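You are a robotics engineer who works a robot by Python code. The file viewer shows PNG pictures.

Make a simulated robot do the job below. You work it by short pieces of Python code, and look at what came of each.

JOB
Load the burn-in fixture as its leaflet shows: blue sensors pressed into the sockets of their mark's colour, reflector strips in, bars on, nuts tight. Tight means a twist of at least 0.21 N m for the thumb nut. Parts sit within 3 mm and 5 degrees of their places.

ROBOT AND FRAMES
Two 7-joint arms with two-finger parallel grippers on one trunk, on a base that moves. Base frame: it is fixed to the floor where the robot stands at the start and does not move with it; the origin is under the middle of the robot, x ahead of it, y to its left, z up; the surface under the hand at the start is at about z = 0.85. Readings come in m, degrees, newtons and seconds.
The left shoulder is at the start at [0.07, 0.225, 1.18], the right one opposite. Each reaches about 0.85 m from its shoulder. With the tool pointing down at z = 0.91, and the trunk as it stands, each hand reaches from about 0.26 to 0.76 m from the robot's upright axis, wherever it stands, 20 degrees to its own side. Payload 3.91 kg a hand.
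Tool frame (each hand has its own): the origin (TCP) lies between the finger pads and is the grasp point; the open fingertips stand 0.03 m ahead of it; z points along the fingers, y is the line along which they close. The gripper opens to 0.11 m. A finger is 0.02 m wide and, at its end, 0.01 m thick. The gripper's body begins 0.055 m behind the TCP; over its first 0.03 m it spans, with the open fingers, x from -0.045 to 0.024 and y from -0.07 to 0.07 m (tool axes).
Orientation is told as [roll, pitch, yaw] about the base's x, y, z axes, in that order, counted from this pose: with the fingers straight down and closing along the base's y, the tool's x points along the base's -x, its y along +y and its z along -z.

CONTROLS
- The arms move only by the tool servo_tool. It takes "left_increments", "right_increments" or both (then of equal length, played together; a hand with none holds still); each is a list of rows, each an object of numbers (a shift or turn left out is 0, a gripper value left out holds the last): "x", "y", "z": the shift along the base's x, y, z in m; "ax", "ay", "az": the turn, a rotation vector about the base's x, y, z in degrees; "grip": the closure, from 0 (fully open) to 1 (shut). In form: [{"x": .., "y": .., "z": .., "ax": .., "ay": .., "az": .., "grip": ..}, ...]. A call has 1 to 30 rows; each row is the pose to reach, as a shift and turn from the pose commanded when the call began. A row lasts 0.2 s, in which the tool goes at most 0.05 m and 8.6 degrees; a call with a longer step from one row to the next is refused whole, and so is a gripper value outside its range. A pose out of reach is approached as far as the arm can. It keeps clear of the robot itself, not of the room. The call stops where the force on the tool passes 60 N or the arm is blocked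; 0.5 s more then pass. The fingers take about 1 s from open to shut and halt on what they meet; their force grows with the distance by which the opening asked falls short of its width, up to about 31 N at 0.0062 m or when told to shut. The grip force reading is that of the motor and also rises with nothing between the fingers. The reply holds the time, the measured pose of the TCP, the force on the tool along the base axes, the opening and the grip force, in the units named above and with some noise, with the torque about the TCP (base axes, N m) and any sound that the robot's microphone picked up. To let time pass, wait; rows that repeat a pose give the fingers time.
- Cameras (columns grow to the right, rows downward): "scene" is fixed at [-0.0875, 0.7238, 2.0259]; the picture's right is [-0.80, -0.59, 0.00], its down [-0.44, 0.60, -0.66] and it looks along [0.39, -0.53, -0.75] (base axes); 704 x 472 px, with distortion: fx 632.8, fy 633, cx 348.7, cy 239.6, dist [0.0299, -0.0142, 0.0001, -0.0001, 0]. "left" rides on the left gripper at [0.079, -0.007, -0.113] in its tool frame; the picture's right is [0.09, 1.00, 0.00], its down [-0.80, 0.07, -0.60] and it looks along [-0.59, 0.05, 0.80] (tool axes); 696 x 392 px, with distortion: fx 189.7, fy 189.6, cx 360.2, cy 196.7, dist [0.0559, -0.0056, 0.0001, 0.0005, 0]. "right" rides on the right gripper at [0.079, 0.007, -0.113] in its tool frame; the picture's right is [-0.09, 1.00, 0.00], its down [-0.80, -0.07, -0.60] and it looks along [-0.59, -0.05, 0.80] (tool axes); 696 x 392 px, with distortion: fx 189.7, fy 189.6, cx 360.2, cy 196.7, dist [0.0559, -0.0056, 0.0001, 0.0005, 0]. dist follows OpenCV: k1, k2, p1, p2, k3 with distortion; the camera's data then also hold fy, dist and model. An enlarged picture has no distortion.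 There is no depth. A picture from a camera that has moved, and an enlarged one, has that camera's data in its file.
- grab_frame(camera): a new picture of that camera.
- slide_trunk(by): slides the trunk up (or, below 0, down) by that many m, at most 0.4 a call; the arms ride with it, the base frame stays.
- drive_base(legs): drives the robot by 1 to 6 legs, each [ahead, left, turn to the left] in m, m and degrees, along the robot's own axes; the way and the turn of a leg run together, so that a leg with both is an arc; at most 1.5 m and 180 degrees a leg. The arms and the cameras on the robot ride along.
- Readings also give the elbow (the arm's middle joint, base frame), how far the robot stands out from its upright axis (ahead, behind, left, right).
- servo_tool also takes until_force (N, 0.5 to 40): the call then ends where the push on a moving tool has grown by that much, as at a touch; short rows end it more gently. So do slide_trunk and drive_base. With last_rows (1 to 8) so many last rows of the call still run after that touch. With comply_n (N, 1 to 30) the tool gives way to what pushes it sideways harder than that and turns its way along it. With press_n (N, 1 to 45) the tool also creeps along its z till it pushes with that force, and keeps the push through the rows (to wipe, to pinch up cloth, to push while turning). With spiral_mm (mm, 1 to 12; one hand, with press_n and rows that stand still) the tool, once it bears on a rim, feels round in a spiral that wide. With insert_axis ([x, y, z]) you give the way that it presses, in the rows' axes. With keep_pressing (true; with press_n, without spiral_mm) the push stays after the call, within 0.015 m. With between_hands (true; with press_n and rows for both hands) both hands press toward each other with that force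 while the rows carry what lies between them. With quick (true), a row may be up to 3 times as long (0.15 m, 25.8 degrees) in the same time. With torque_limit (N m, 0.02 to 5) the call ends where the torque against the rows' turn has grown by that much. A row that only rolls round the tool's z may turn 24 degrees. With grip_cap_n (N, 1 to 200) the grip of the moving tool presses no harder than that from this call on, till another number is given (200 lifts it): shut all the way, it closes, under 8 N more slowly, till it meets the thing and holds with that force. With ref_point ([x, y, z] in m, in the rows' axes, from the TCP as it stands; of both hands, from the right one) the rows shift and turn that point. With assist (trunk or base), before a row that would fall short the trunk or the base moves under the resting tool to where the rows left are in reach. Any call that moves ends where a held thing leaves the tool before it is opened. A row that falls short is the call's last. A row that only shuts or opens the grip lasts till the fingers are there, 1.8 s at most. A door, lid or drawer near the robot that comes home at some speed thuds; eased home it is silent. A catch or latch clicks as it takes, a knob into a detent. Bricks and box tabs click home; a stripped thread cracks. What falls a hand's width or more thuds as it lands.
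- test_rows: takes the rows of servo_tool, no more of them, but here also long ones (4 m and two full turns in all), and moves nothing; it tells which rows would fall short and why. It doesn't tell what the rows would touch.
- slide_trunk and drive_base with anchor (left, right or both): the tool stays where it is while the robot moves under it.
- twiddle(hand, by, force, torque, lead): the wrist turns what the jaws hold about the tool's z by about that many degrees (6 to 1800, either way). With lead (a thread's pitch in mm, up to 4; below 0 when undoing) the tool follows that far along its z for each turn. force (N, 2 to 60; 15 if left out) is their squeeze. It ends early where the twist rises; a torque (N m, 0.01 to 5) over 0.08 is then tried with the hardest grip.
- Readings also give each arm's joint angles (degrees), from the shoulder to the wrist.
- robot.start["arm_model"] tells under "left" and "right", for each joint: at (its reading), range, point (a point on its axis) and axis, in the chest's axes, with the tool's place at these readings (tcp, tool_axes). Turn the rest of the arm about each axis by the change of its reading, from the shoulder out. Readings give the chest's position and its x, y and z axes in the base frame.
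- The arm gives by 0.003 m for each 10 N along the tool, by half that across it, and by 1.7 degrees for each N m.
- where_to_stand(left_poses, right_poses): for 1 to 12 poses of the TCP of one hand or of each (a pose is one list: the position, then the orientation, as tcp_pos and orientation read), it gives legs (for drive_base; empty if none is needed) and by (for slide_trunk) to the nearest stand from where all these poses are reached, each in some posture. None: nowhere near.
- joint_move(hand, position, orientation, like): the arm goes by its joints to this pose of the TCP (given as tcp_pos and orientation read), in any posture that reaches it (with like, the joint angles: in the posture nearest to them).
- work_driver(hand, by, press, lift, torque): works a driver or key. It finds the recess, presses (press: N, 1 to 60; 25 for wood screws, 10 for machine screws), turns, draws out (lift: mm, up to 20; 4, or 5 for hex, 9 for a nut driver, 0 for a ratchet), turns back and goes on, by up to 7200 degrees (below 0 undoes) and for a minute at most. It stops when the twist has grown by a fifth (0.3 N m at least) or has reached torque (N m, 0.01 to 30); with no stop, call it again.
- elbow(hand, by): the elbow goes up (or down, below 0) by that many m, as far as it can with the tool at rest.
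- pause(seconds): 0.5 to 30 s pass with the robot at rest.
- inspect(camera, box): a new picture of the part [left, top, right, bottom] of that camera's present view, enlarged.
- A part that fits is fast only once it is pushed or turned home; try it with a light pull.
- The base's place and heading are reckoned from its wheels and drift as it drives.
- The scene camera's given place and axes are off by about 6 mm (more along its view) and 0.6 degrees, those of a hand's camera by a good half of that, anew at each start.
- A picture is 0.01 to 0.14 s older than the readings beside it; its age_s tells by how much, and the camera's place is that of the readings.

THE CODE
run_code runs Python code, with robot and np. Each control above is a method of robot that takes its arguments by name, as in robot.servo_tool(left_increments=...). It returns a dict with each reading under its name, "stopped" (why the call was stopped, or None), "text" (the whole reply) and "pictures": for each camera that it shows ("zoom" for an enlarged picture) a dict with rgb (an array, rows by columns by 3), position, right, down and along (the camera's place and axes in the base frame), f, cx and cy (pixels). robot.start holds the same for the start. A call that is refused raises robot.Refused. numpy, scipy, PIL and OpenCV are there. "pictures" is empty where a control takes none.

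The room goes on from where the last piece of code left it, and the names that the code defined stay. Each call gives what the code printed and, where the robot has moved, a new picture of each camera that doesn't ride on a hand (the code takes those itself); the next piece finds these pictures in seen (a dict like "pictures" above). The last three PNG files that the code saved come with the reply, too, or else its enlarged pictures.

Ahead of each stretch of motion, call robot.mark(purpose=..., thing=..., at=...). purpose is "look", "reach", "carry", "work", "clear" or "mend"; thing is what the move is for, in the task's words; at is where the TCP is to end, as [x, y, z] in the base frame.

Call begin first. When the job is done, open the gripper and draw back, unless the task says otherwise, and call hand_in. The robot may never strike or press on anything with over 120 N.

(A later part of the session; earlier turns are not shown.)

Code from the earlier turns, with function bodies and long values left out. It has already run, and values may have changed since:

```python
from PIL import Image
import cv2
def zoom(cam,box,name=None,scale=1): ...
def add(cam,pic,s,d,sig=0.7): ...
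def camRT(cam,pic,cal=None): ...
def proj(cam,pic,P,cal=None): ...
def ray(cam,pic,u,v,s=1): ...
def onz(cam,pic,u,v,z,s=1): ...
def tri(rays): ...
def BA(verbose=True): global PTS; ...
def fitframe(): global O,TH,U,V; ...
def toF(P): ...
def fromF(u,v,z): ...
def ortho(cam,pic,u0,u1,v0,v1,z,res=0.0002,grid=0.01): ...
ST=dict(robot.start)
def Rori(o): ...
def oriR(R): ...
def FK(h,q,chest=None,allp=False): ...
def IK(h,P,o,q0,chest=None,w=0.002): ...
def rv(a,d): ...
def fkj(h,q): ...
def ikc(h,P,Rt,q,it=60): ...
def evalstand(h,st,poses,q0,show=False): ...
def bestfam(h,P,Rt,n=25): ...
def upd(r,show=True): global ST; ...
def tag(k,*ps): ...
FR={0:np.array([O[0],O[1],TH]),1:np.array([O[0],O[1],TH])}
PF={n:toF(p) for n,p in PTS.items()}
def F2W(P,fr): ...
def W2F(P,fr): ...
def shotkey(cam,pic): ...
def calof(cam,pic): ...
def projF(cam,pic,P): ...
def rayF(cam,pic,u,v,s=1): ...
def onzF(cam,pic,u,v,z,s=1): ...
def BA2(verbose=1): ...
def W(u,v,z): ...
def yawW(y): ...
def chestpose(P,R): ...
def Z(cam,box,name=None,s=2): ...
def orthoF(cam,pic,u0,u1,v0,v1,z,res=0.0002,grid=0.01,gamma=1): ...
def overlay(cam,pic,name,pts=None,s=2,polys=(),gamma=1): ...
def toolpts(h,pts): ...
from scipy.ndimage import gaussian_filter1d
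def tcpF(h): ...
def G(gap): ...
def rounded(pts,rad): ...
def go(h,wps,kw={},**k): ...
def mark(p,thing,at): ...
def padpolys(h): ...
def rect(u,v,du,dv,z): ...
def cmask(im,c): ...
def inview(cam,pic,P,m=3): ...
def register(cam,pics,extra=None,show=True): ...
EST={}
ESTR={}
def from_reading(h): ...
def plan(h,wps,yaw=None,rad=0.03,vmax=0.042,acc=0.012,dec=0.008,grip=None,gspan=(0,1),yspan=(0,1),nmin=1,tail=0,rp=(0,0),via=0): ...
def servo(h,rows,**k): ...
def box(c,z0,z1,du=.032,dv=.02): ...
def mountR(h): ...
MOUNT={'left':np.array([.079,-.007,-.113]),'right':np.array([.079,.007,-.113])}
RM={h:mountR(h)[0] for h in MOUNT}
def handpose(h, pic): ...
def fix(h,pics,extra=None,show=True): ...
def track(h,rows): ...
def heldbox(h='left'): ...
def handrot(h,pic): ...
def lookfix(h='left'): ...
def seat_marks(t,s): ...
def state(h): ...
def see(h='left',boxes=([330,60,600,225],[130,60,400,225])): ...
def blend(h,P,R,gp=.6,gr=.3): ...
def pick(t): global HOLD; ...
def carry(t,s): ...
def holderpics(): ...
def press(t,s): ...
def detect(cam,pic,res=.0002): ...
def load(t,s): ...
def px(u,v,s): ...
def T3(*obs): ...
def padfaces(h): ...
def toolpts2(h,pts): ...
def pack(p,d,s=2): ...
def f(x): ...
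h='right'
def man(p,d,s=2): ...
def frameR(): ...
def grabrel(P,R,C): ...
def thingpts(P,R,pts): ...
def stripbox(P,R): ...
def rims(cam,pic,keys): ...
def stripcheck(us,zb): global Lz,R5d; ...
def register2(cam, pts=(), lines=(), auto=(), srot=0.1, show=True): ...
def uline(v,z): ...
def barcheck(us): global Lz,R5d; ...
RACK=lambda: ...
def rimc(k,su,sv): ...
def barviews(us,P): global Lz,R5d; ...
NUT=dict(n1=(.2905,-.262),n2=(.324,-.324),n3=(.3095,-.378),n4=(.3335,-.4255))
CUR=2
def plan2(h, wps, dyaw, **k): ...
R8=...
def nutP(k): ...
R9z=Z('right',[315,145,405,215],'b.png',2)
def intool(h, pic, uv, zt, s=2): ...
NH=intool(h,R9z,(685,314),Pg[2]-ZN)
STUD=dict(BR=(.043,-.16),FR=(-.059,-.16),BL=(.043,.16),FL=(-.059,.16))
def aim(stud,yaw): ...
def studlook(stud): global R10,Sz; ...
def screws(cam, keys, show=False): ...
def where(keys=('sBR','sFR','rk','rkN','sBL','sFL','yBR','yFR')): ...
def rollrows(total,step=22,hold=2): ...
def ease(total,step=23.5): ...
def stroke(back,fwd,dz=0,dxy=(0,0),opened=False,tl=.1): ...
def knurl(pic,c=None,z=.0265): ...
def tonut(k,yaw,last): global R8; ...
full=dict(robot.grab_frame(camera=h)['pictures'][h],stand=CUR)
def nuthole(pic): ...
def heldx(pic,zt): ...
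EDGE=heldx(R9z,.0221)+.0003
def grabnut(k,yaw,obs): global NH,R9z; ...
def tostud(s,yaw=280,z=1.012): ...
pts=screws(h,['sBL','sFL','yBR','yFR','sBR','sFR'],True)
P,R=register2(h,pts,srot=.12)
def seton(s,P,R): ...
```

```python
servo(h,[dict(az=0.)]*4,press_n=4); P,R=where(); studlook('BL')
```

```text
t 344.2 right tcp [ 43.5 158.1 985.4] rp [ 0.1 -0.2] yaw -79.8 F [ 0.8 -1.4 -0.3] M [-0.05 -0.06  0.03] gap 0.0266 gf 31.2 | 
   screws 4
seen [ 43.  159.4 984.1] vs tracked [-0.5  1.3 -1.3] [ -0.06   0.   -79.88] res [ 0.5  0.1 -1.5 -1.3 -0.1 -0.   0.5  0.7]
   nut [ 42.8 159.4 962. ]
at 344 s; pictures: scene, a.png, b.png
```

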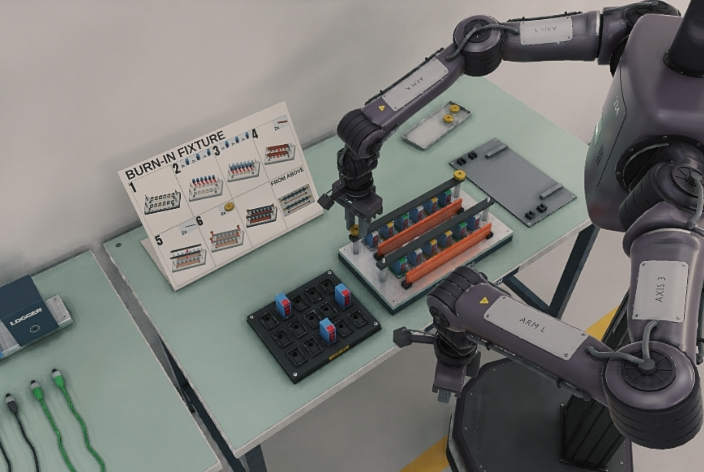

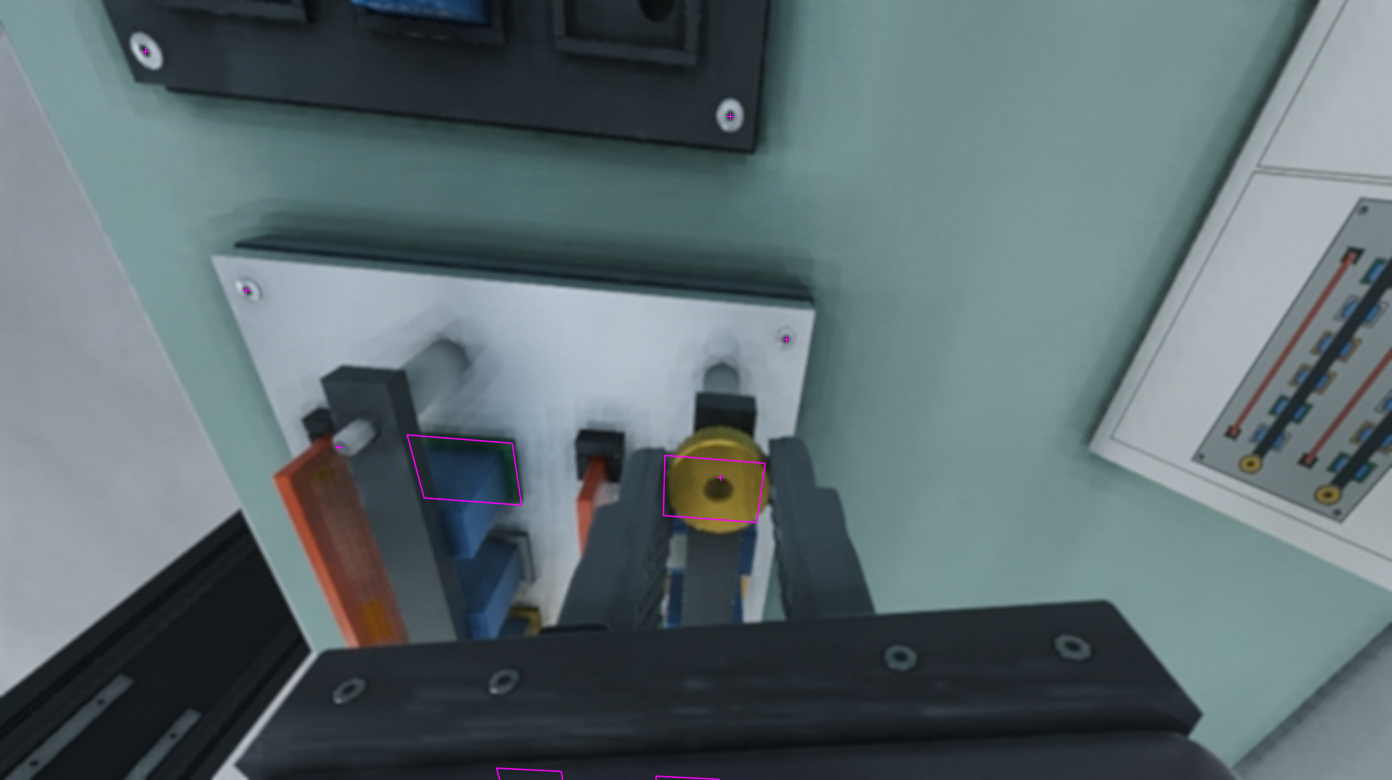

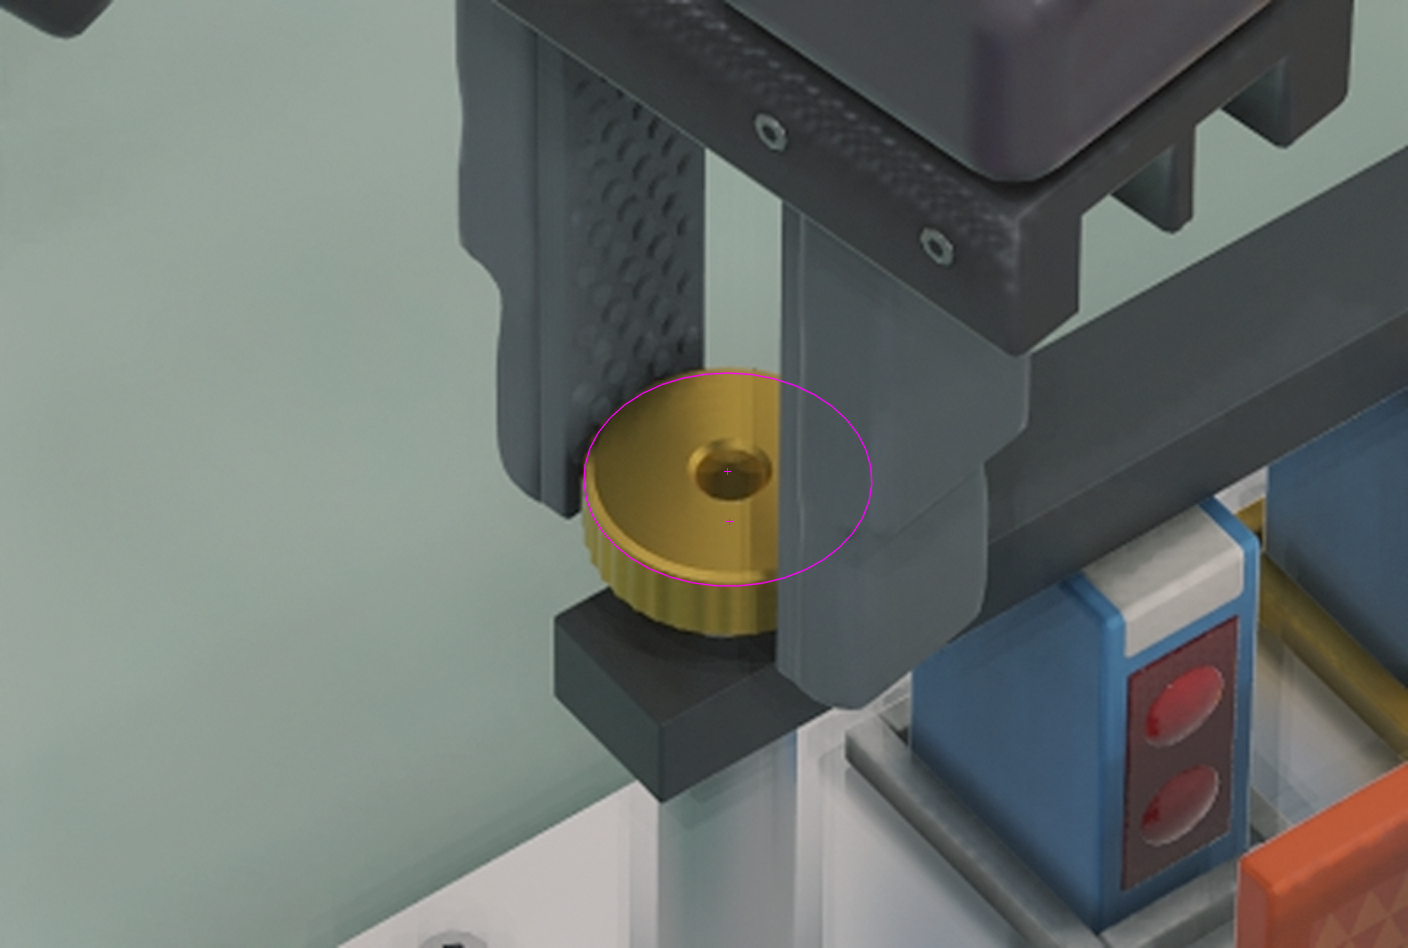

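```python
def startthread():
    j7=ST['right_joint angles'][6]; tot=float(min(250,140-j7))
    r=servo(h,rollrows(-tot,hold=1),press_n=4,torque_limit=.15); print(ST['right_joint angles']); assert not r['stopped']
    return tot
def rundown(tot):
    for i in range(7):
        y0=ST['right_orientation'][2]; r=stroke(280,280)
        if r['stopped']:
            tot+=(y0+280-ST['right_orientation'][2])%360; break
        tot+=280
        if abs(ST['right_moment'][2])>.1 or abs(ST['right_force'][2])>6: break
    print('turned',tot); return tot
def tighten():
    M0=ST['right_moment'][2]; y0=ST['right_orientation'][2]
    rows=[dict(grip=1.0)]+[dict(az=-2.*i,z=-2.*i/360*.001) for i in range(1,16)]
    r=upd(robot.servo_tool(right_increments=rows,grip_cap_n=200,torque_limit=float(.37-M0)),False); print('M0',M0,'turn',round((y0-ST['right_orientation'][2]+180)%360-180,1),state(h),ST['right_joint angles']); return r
tot=startthread(); where()
tot=rundown(tot); where(); studlook('BL')
```

```text
t 347.3 right tcp [ 44.1 159.7 982.6] rp [ 0.  -0.6] yaw 42.3 F [2.7 1.6 4.2] M [-0.04 -0.16  0.04] gap 0.0263 gf 30.8 | 
[63.6, -0.2, -63.0, 38.0, -82.0, -36.8, 117.0]
   screws 2
seen [ 42.9 160.1 981.6] vs tracked [-1.2  0.4 -1. ] [-0.12 -0.39 42.37] res [ 0.2  0.2 -0.1 -0.1]
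   nut [ 43.2 160.  959.5]
t 355.4 right tcp [ 41.8 159.9 978.5] rp [-0.2 -0.2] yaw 42.3 F [ 4.2  1.3 -0.2] M [ 0.06 -0.02  0.01] gap 0.0272 gf 12.0 |  [63.0, -0.5, -61.3, 37.6, -82.5, -38.6, 116.6]
t 362.9 right tcp [ 42.3 157.8 977.3] rp [-0.2 -0.4] yaw 42.4 F [ 1.4 -1.2  2.9] M [-0.05 -0.07  0.  ] gap 0.0272 gf 10.5 |  [62.2, -0.8, -59.7, 37.2, -82.0, -40.5, 115.4]
t 370.5 right tcp [ 42.7 158.6 978.3] rp [-0.2  0. ] yaw 42.4 F [ 2.1 -1.  -0.2] M [ 0.03 -0.01 -0.01] gap 0.0265 gf 11.8 |  [62.3, -1.1, -59.6, 36.1, -81.7, -40.2, 114.5]
t 377.9 right tcp [ 43.1 161.  977.9] rp [-0.2 -0.6] yaw 42.3 F [4.7 3.6 1.5] M [ 0.04 -0.06  0.02] gap 0.0265 gf 10.6 |  [62.0, -0.6, -59.3, 37.4, -81.8, -40.8, 115.0]
t 384.9 right tcp [ 42.8 158.8 977.6] rp [ 0.2 -0.1] yaw 186.2 F [ 0.4  1.1 -0.9] M [-0.04  0.02 -0.12] gap 0.0269 gf 11.8 | stopped in row 23 (right hand): the torque grew by the amount asked; the commanded pose is now the measured one [70.5, -0.1, -83.9, 39.2, -78.3, -16.8, -19.3]
turned 1493.6
   screws 2
seen [ 42.5 159.6 975.8] vs tracked [-1.6 -0.1 -6.8] [  0.08   0.04 186.37] res [-0.2 -0.3  0.3  0.4]
   nut [ 42.5 159.7 953.7]
at 385 s; pictures: scene, a.png, b.png
```

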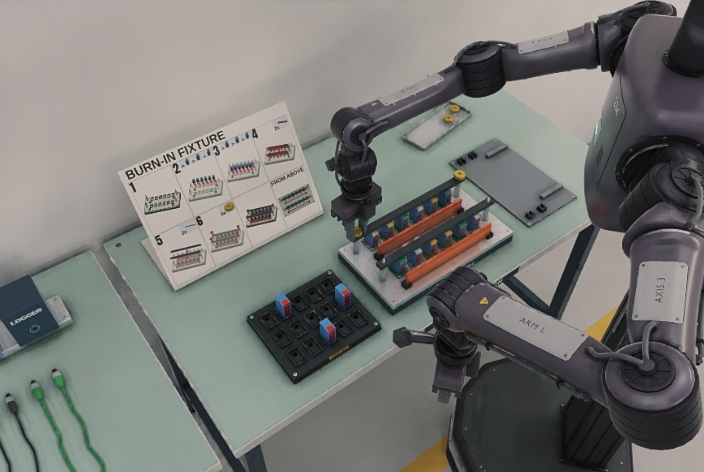

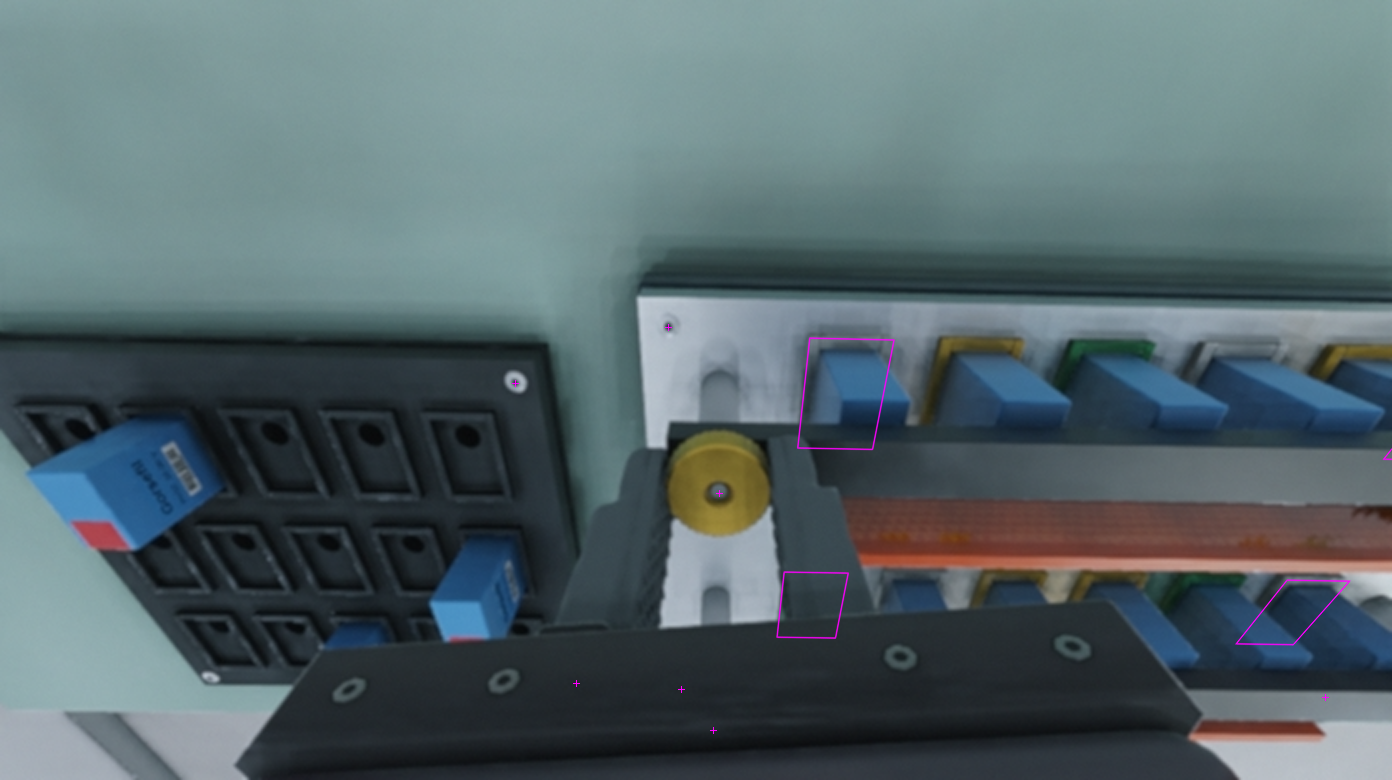

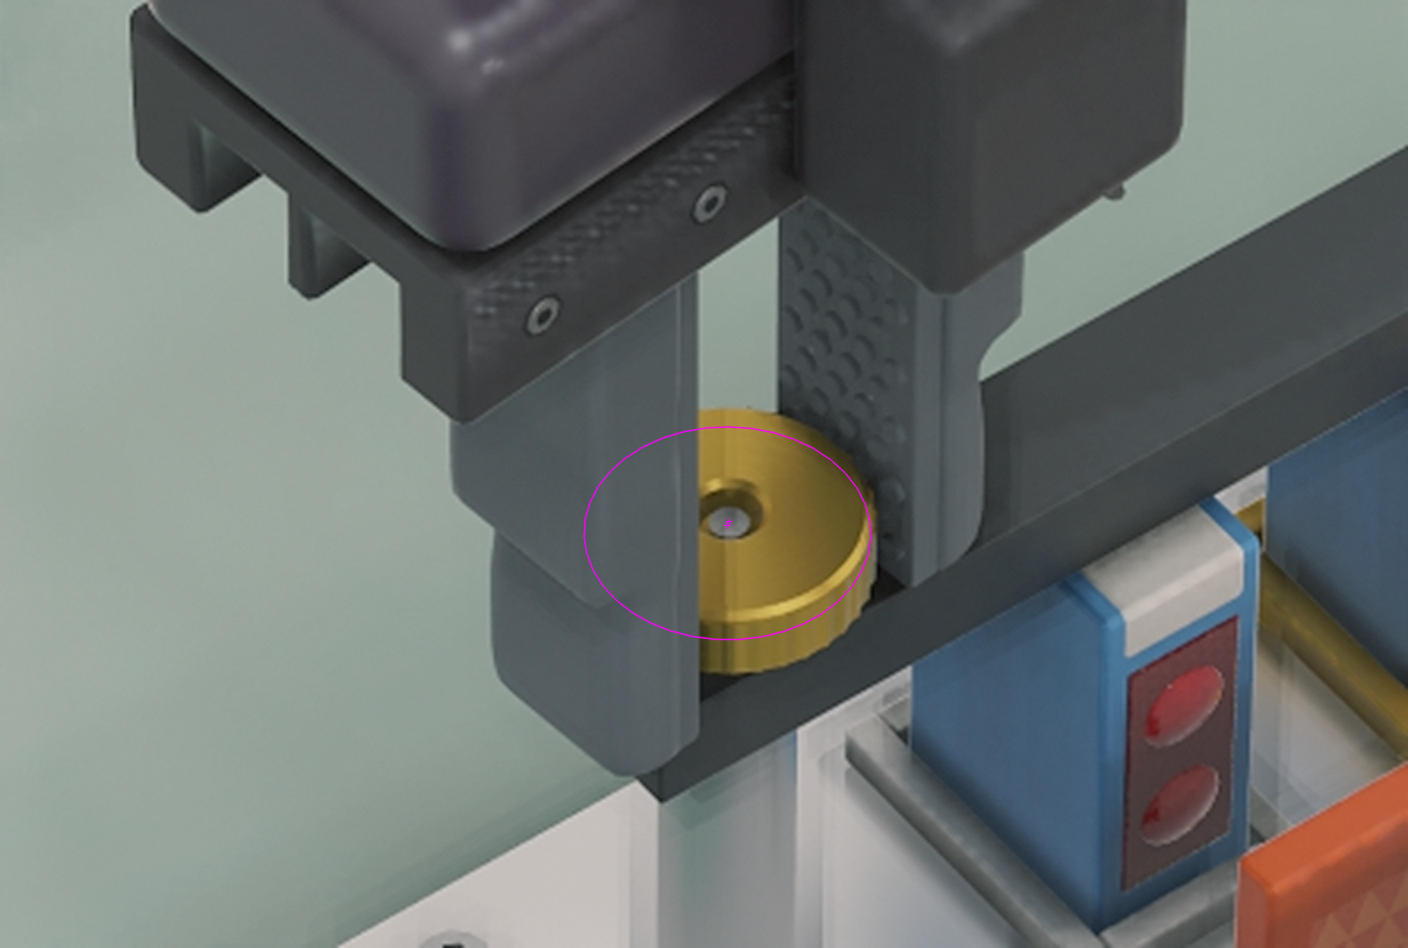

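```python
r=tighten()
```

```text
M0 -0.12 turn 29.0 t 390.8 right tcp [ 42.4 159.5 977.3] rp [-0.1  0. ] yaw 157.2 F [ 1.1  2.7 -0.5] M [0.1  0.01 0.33] gap 0.0270 gf 30.9 |  [68.4, 0.2, -78.1, 39.2, -79.3, -22.5, 7.9]
at 391 s; pictures: scene
```

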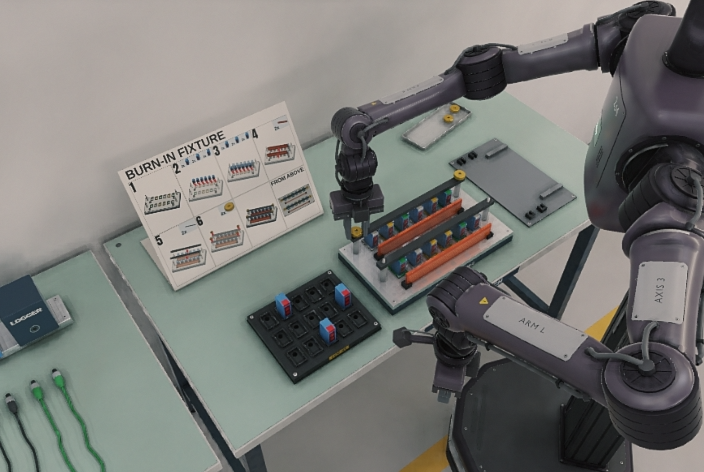

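```python
def tonut(k,yaw,last):
    global R8
    ESTR[h]=Rori(ST['right_orientation']); EST[h]=np.array([*STUD[last],tcpF(h)[2]]); e=EST[h].copy()
    mark('clear','tightened thumb nut',(e[0],e[1],1.02))
    servo(h,[dict(grip=G(.034))],grip_cap_n=200)
    u,v=NUT[k]; mark('reach','thumb nut',(u,v,.886))
    rows=plan(h,[(e[0],e[1],1.028),(u,v,1.028),(u,v,.935)],yaw=yaw,rad=[.025,.07],yspan=(.05,.92),vmax=.045,dec=.006); print(len(rows),rows[-1])
    t=robot.test_rows(right_increments=rows)['text']; print(t); assert 'every row' in t
    servo(h,rows); print(ST['right_joint angles'])
    R8=Z('right',[160,40,560,240]); overlay(h,R8,'a.png',pts={k:np.r_[p,.864] for k,p in NUT.items()})
tonut('n3',280,'BL')
```

```text
t 391.5 right tcp [ 41.9 159.1 976.9] rp [0.  0.2] yaw 156.6 F [ 0.1 -0.8  1.3] M [-0.02 -0.02  0.03] gap 0.0339 gf 0.6 | 
24 {'x': 0.08974, 'y': -0.59364, 'z': -0.0423, 'ax': -0.1141, 'ay': -0.04339, 'az': 122.8447}
every row is in reach
t 397.5 right tcp [ 307.8 -379.2  934.8] rp [ 0.1 -0.1] yaw -80.9 F [ 0.   0.9 -0.4] M [ 0.    0.02 -0.01] gap 0.0339 gf 0.1 | 
[81.5, 65.3, -126.8, 55.7, -49.0, 19.9, -149.5]
at 398 s; pictures: scene, a.png
```

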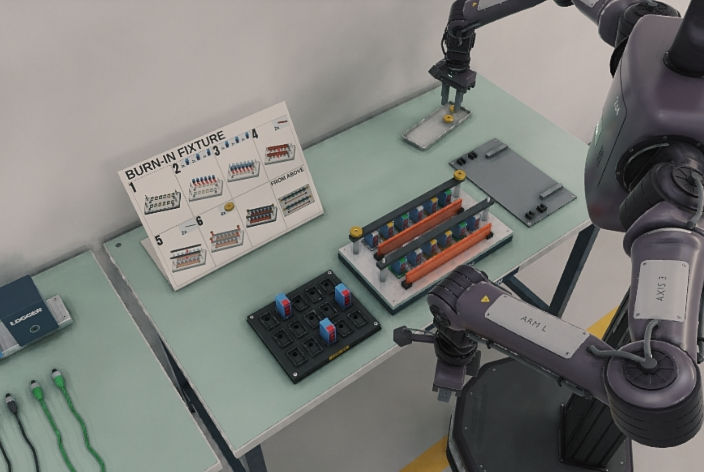

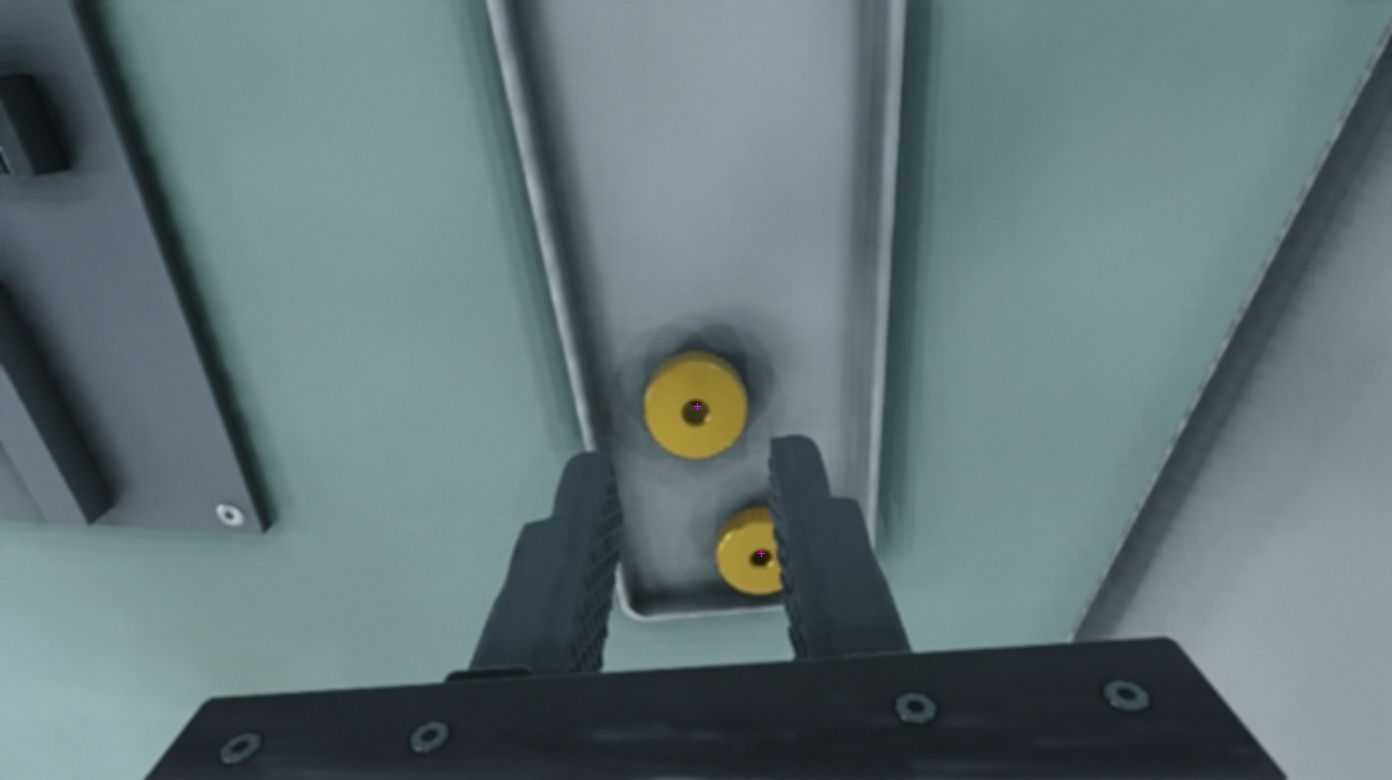

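```python
PF['rkR']=np.array([.1629,-.428,.8535])
def grabnut(k,yaw,obs,extra=[]):
    global NH,R9z
    P,R=register2(h,[(R8,nutP(n),uv) for n,uv in obs.items()]+extra,srot=.12); blend(h,P,R,.7,.7); u,v=NUT[k]
    rows=plan(h,[(u,v,.915),(u,v,.886)],yaw=yaw,rad=.01,vmax=.015,dec=.003)
    r=servo(h,rows+[dict(rows[-1],grip=1.0)]); assert .025<ST['right_finger_gap']<.0285 and np.linalg.norm(ST['right_force'])<5
    R9z=Z('right',[315,145,405,215],'c.png',1)
    NH=np.array([heldx(R9z,.0221)-EDGE,-.0002,.0221]); print('nut in hand',NH); NUT.pop(k)
def lineup(s):
    P,R=where(); blend(h,P,R,.65,.3); u,v=aim(s,280); T=PF['t'+s][:2]
    go(h,[(u,v,P[2]-.008),(u,v,.9935)],yaw=280,rad=.003,vmax=.007,dec=.002)
    P,R=where(); err=T-W2F(W(*P)+R@NH,FR[CUR])[:2]; print('   off',np.round(err*1000,2)); return P,err
grabnut('n3',280,dict(n3=(696,412),n4=(761,557)),[(R8,PF['rkR'],(229,514))])
tostud('FL',z=1.007)
P,err=lineup('FL'); studlook('FL')
```

```text
seen [ 309.2 -378.4  935.1] vs tracked [-0.3 -0.4  0.1] [  0.07  -0.02 -80.69] res [-0.  -1.3 -0.2  0.9  0.3  0.2]
t 399.7 right tcp [ 309.8 -378.5  884. ] rp [-0.1 -0.1] yaw -80.4 F [-0.4  0.8  0.4] M [-0.02  0.03  0.01] gap 0.0262 gf 31.0 | 
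nut in hand [-0.0012 -0.0002  0.0221]
23
every row is in reach
t 405.4 right tcp [ -58.5  160.3 1006.7] rp [-0.1 -0.3] yaw -80.4 F [0.4 0.5 0.7] M [0.03 0.02 0.01] gap 0.0262 gf 31.1 | 
[87.4, -2.3, -112.7, 67.3, -68.1, 6.1, -77.9]
   screws 4
seen [ -59.4  161.9 1006.6] vs tracked [-0.4  0.6 -0.4] [ -0.22  -0.06 -80.32] res [ 0.7  0.1 -0.2 -0.5 -0.5  0.3  0.1 -0. ]
   nut [-59.5 160.6 984.5]
t 406.2 right tcp [-58.3 159.8 993.2] rp [-0.2 -0.1] yaw -80.3 F [-0.3 -0.3  0. ] M [-0.01  0.02  0.03] gap 0.0262 gf 31.0 | 
   screws 4
seen [-59.7 160.9 992.9] vs tracked [-0.7 -0.3 -0.6] [ -0.21  -0.09 -80.31] res [ 0.9 -0.  -0.3 -0.6 -0.5  0.2  0.1  0.2]
   nut [-59.8 159.7 970.8]
   off [0.67 0.41]
at 406 s; pictures: scene, c.png, a.png, b.png
```

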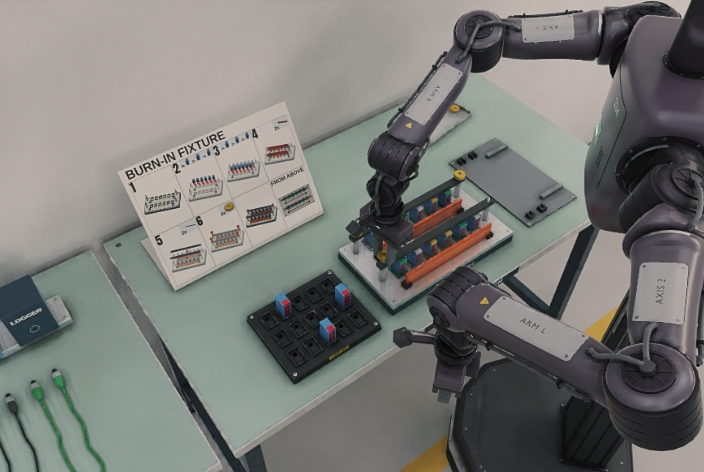

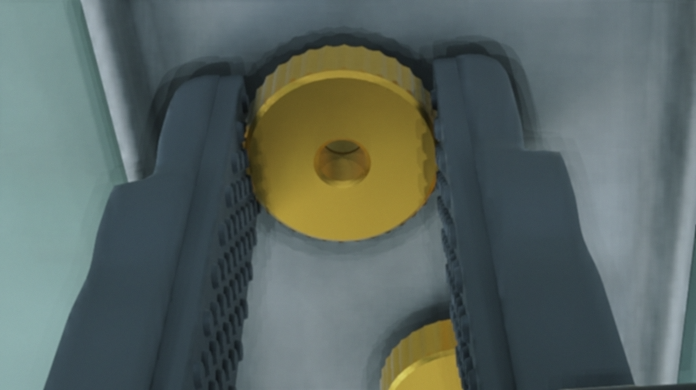

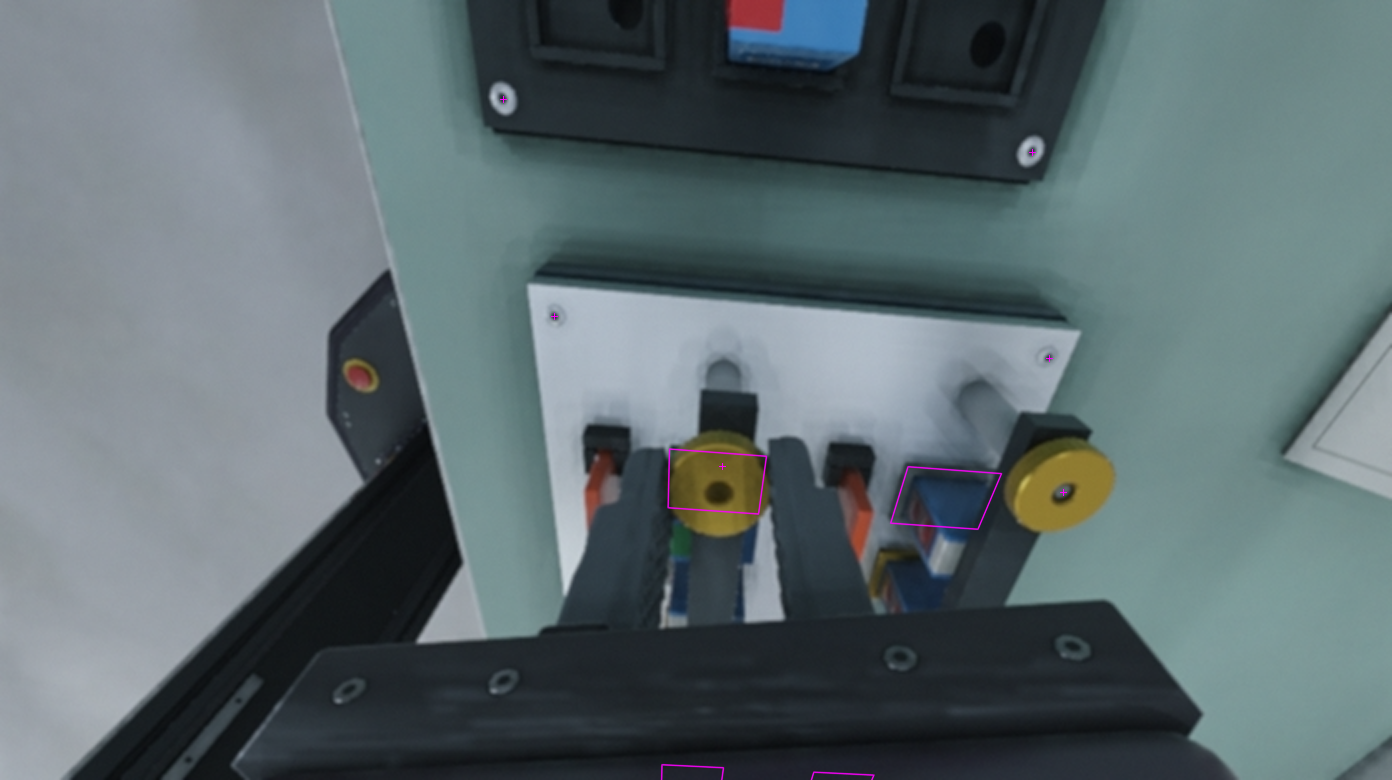

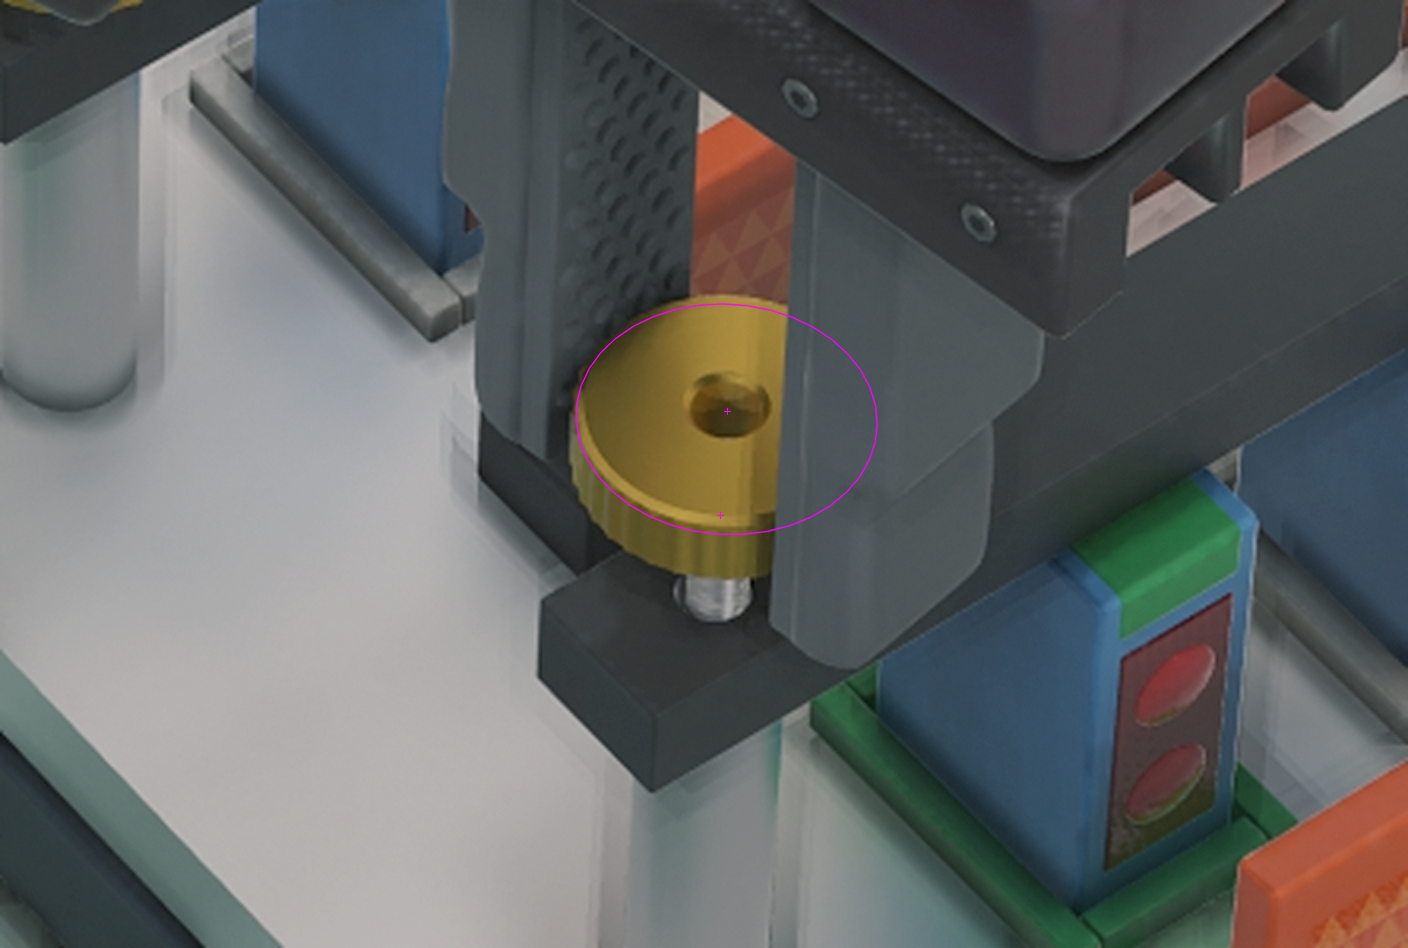

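```python
NH=np.array([-.0001,-.0002,.0203]); err=np.array([.0007,-.0006])
def puton(s,P,err):
    e=EST[h]; mark('work','screw the thumb nut onto its stud',(*STUD[s],.979))
    go(h,[(e[0]+err[0],e[1]+err[1],e[2]-.002),(e[0]+err[0],e[1]+err[1],e[2]-(P[2]-NH[2]-.9685))],rad=.0005,vmax=.0025)
    servo(h,[dict(az=0.)]*4,press_n=4); P,R=where(); assert P[2]-NH[2]<.9645
def rundown(tot,dz0=0):
    for i in range(7):
        y0=ST['right_orientation'][2]; r=stroke(280,280,dz=dz0 if i==0 else 0)
        if r['stopped']:
            tot+=(y0+280-ST['right_orientation'][2])%360; break
        tot+=280
        if abs(ST['right_moment'][2])>.1 or abs(ST['right_force'][2])>6: break
    print('turned',tot); return tot
puton('FL',P,err); tot=startthread()
dz0=float(np.clip(.9835-tcpF(h)[2]+ST['right_force'][2]*.0003,0,.004)); print(dz0)
tot=rundown(tot,dz0); studlook('FL')
```

```text
t 406.9 right tcp [-58.1 159.6 990.2] rp [-0.2 -0.2] yaw -80.4 F [-0.5  0.3 -0.8] M [-0.04  0.01 -0.04] gap 0.0262 gf 31.5 | 
t 408.0 right tcp [-58.5 159.2 984.7] rp [-0.1 -0.3] yaw -80.4 F [-1.8 -0.8  0. ] M [-0.05  0.08  0.03] gap 0.0262 gf 31.4 | 
   screws 4
seen [-58.5 160.4 984.6] vs tracked [ 0.1  1.2 -0.1] [ -0.19  -0.14 -80.28] res [ 1.   0.  -0.6 -0.5 -0.6  0.2  0.3  0.2]
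   nut [-58.7 160.2 964.3]
t 411.0 right tcp [-57.9 160.8 980.5] rp [0.1 0.1] yaw 60.7 F [0.4 0.7 2.3] M [0.03 0.02 0.04] gap 0.0262 gf 31.1 | 
[63.2, -0.7, -75.8, 55.9, -85.2, -30.0, 121.6]
0.0036900000000000023
t 418.6 right tcp [-58.  160.5 982.9] rp [-0.1  0.3] yaw 60.8 F [-1.1 -0.6  0.6] M [ 0.04 -0.04  0.05] gap 0.0267 gf 10.0 |  [74.8, -0.7, -97.1, 60.2, -76.5, -9.8, 130.3]
t 426.3 right tcp [-57.9 160.5 982.4] rp [0.1 0. ] yaw 60.5 F [-2.1 -0.9  2.3] M [-0.02  0.05  0.03] gap 0.0273 gf 12.1 |  [73.8, -0.5, -95.9, 59.7, -76.6, -11.0, 129.8]
t 434.0 right tcp [-59.4 159.8 981.8] rp [0.1 0.2] yaw 60.8 F [-1.2 -0.1  0.2] M [0. 0. 0.] gap 0.0279 gf 11.4 |  [74.3, -0.4, -96.5, 60.3, -76.5, -10.4, 130.0]
t 441.9 right tcp [-58.5 160.8 980. ] rp [0.2 0. ] yaw 60.7 F [-0.6  2.   0.1] M [ 0.05  0.02 -0.06] gap 0.0265 gf 11.8 |  [74.1, -0.4, -96.8, 60.2, -75.8, -10.5, 130.0]
t 448.5 right tcp [-56.7 159.8 981.2] rp [0.  0.3] yaw 207.6 F [0.5 1.  0.3] M [ 0.15  0.02 -0.1 ] gap 0.0265 gf 12.1 | stopped in row 23 (right hand): the torque grew by the amount asked; the commanded pose is now the measured one [75.6, -0.3, -98.2, 61.4, -75.6, -9.2, -15.5]
turned 1472.1999999999998
at 449 s; pictures: scene, a.png, b.png
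```

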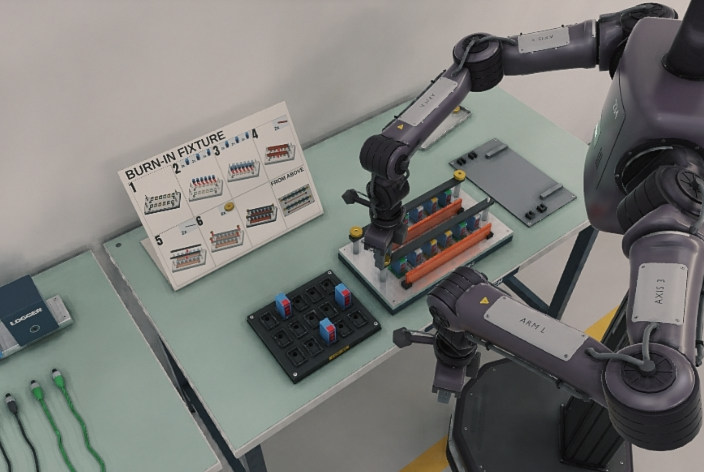

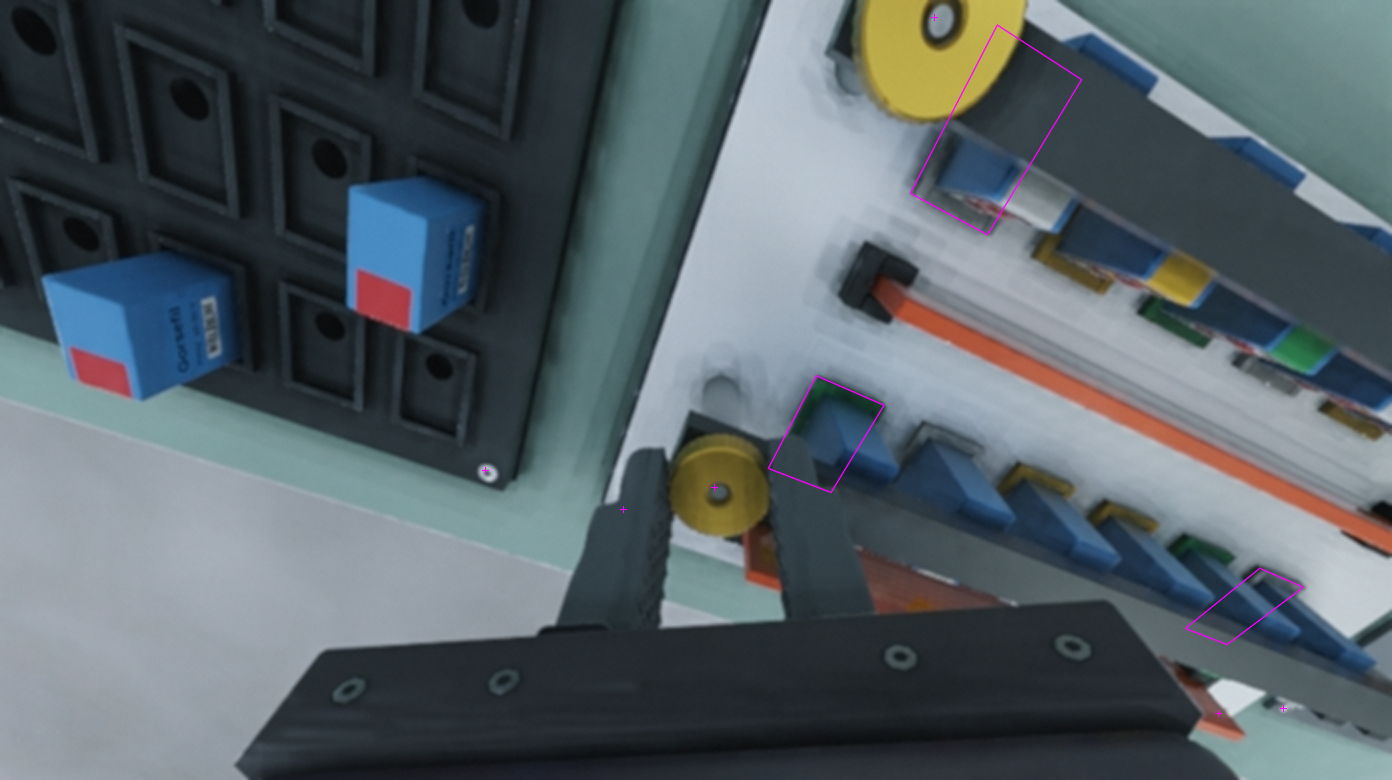

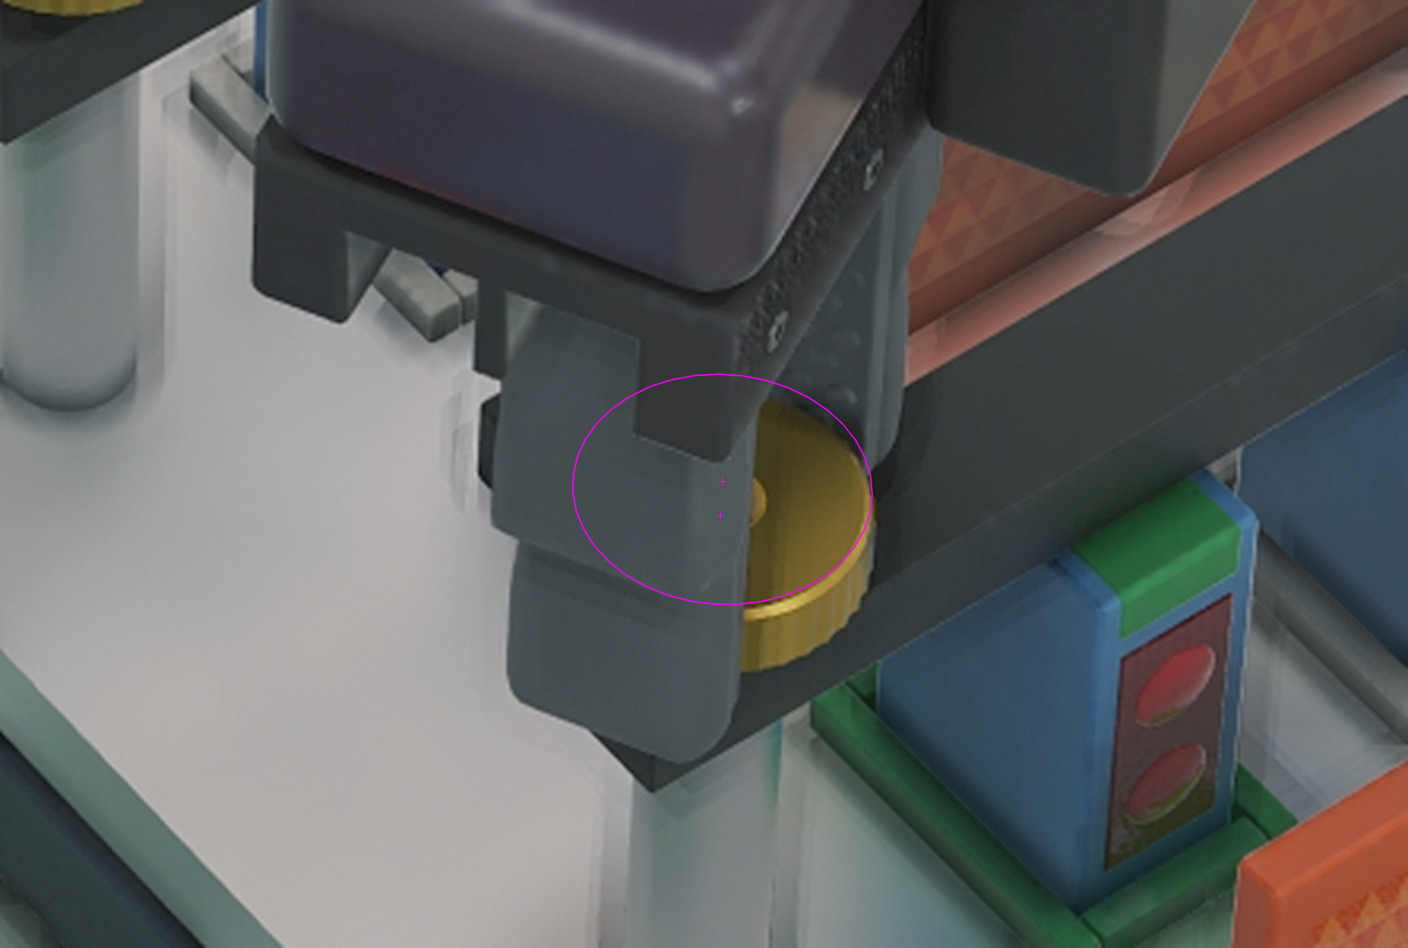

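```python
r=tighten()
```

```text
M0 -0.1 turn 29.2 t 454.6 right tcp [-59.5 159.2 980.7] rp [0.2 0.4] yaw 178.4 F [-0.4 -0.1  0. ] M [0.04 0.01 0.27] gap 0.0267 gf 31.4 |  [73.1, -0.7, -94.9, 59.5, -77.4, -12.6, 11.7]
at 455 s; pictures: scene
```

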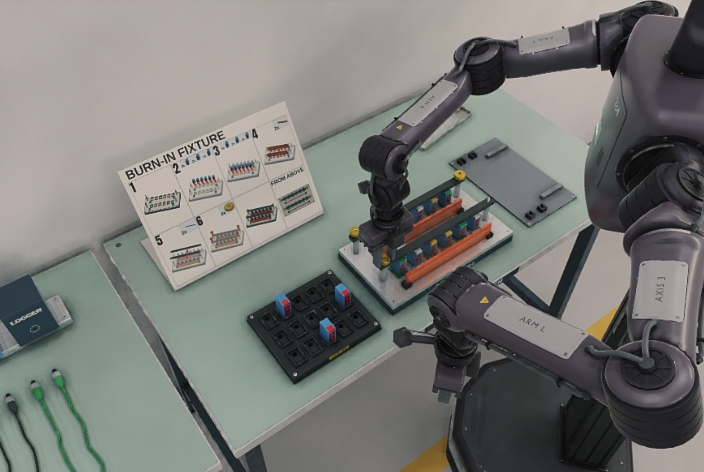

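```python
def more(deg,tl=.15):
    a=Z('right',[315,145,405,215]); n=int(deg/3)
    rows=[dict(az=-3.*i,z=-3.*i/360*.001) for i in range(1,n+1)]; rows+=[rows[-1]]*2
    r=upd(robot.servo_tool(right_increments=rows,torque_limit=tl),False); print(state(h))
    b=Z('right',[315,145,405,215]); im=np.vstack([np.repeat(knurl(p),2,0) for p in(a,b)]).astype(float); Image.fromarray(np.clip((im-20)*2,0,255).astype(np.uint8)).save('c.png')
    Image.fromarray(np.vstack([a['rgb'],b['rgb']]).astype(np.uint8)).save('b.png')
more(6)
```

```text
t 455.4 right tcp [-58.1 160.  980.7] rp [0.3 0.4] yaw 172.4 F [-0.2 -1.4  0.9] M [ 0.08 -0.01  0.2 ] gap 0.0267 gf 30.8 |
at 455 s; pictures: scene, c.png, b.png
```

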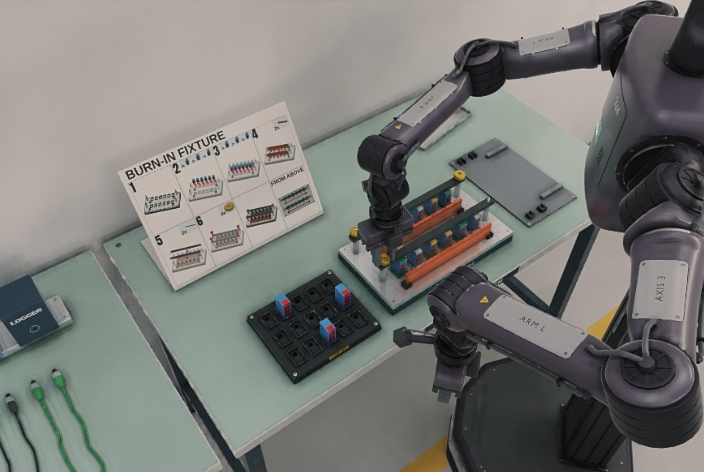

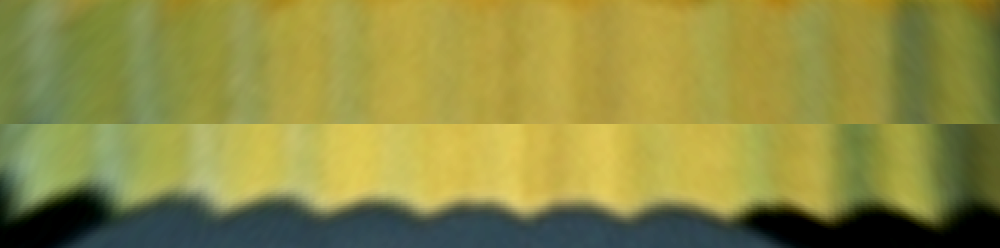

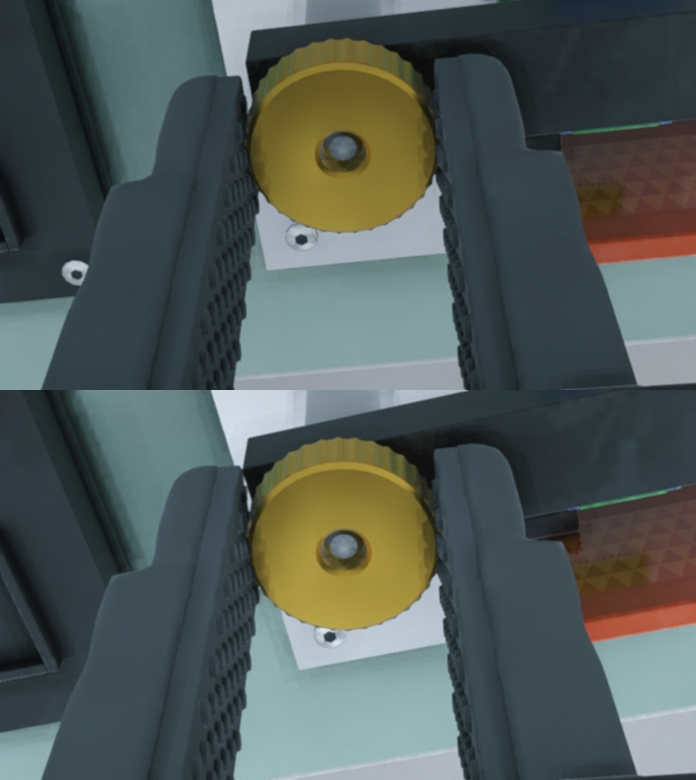

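```python
import inspect as _i
print(STUD,NUT)
state(h)
```

```text
{'BR': (0.043, -0.16), 'FR': (-0.059, -0.16), 'BL': (0.043, 0.16), 'FL': (-0.059, 0.16)} {'n4': (0.3335, -0.4255)}
at 455 s; pictures: none, as the robot has not moved
```

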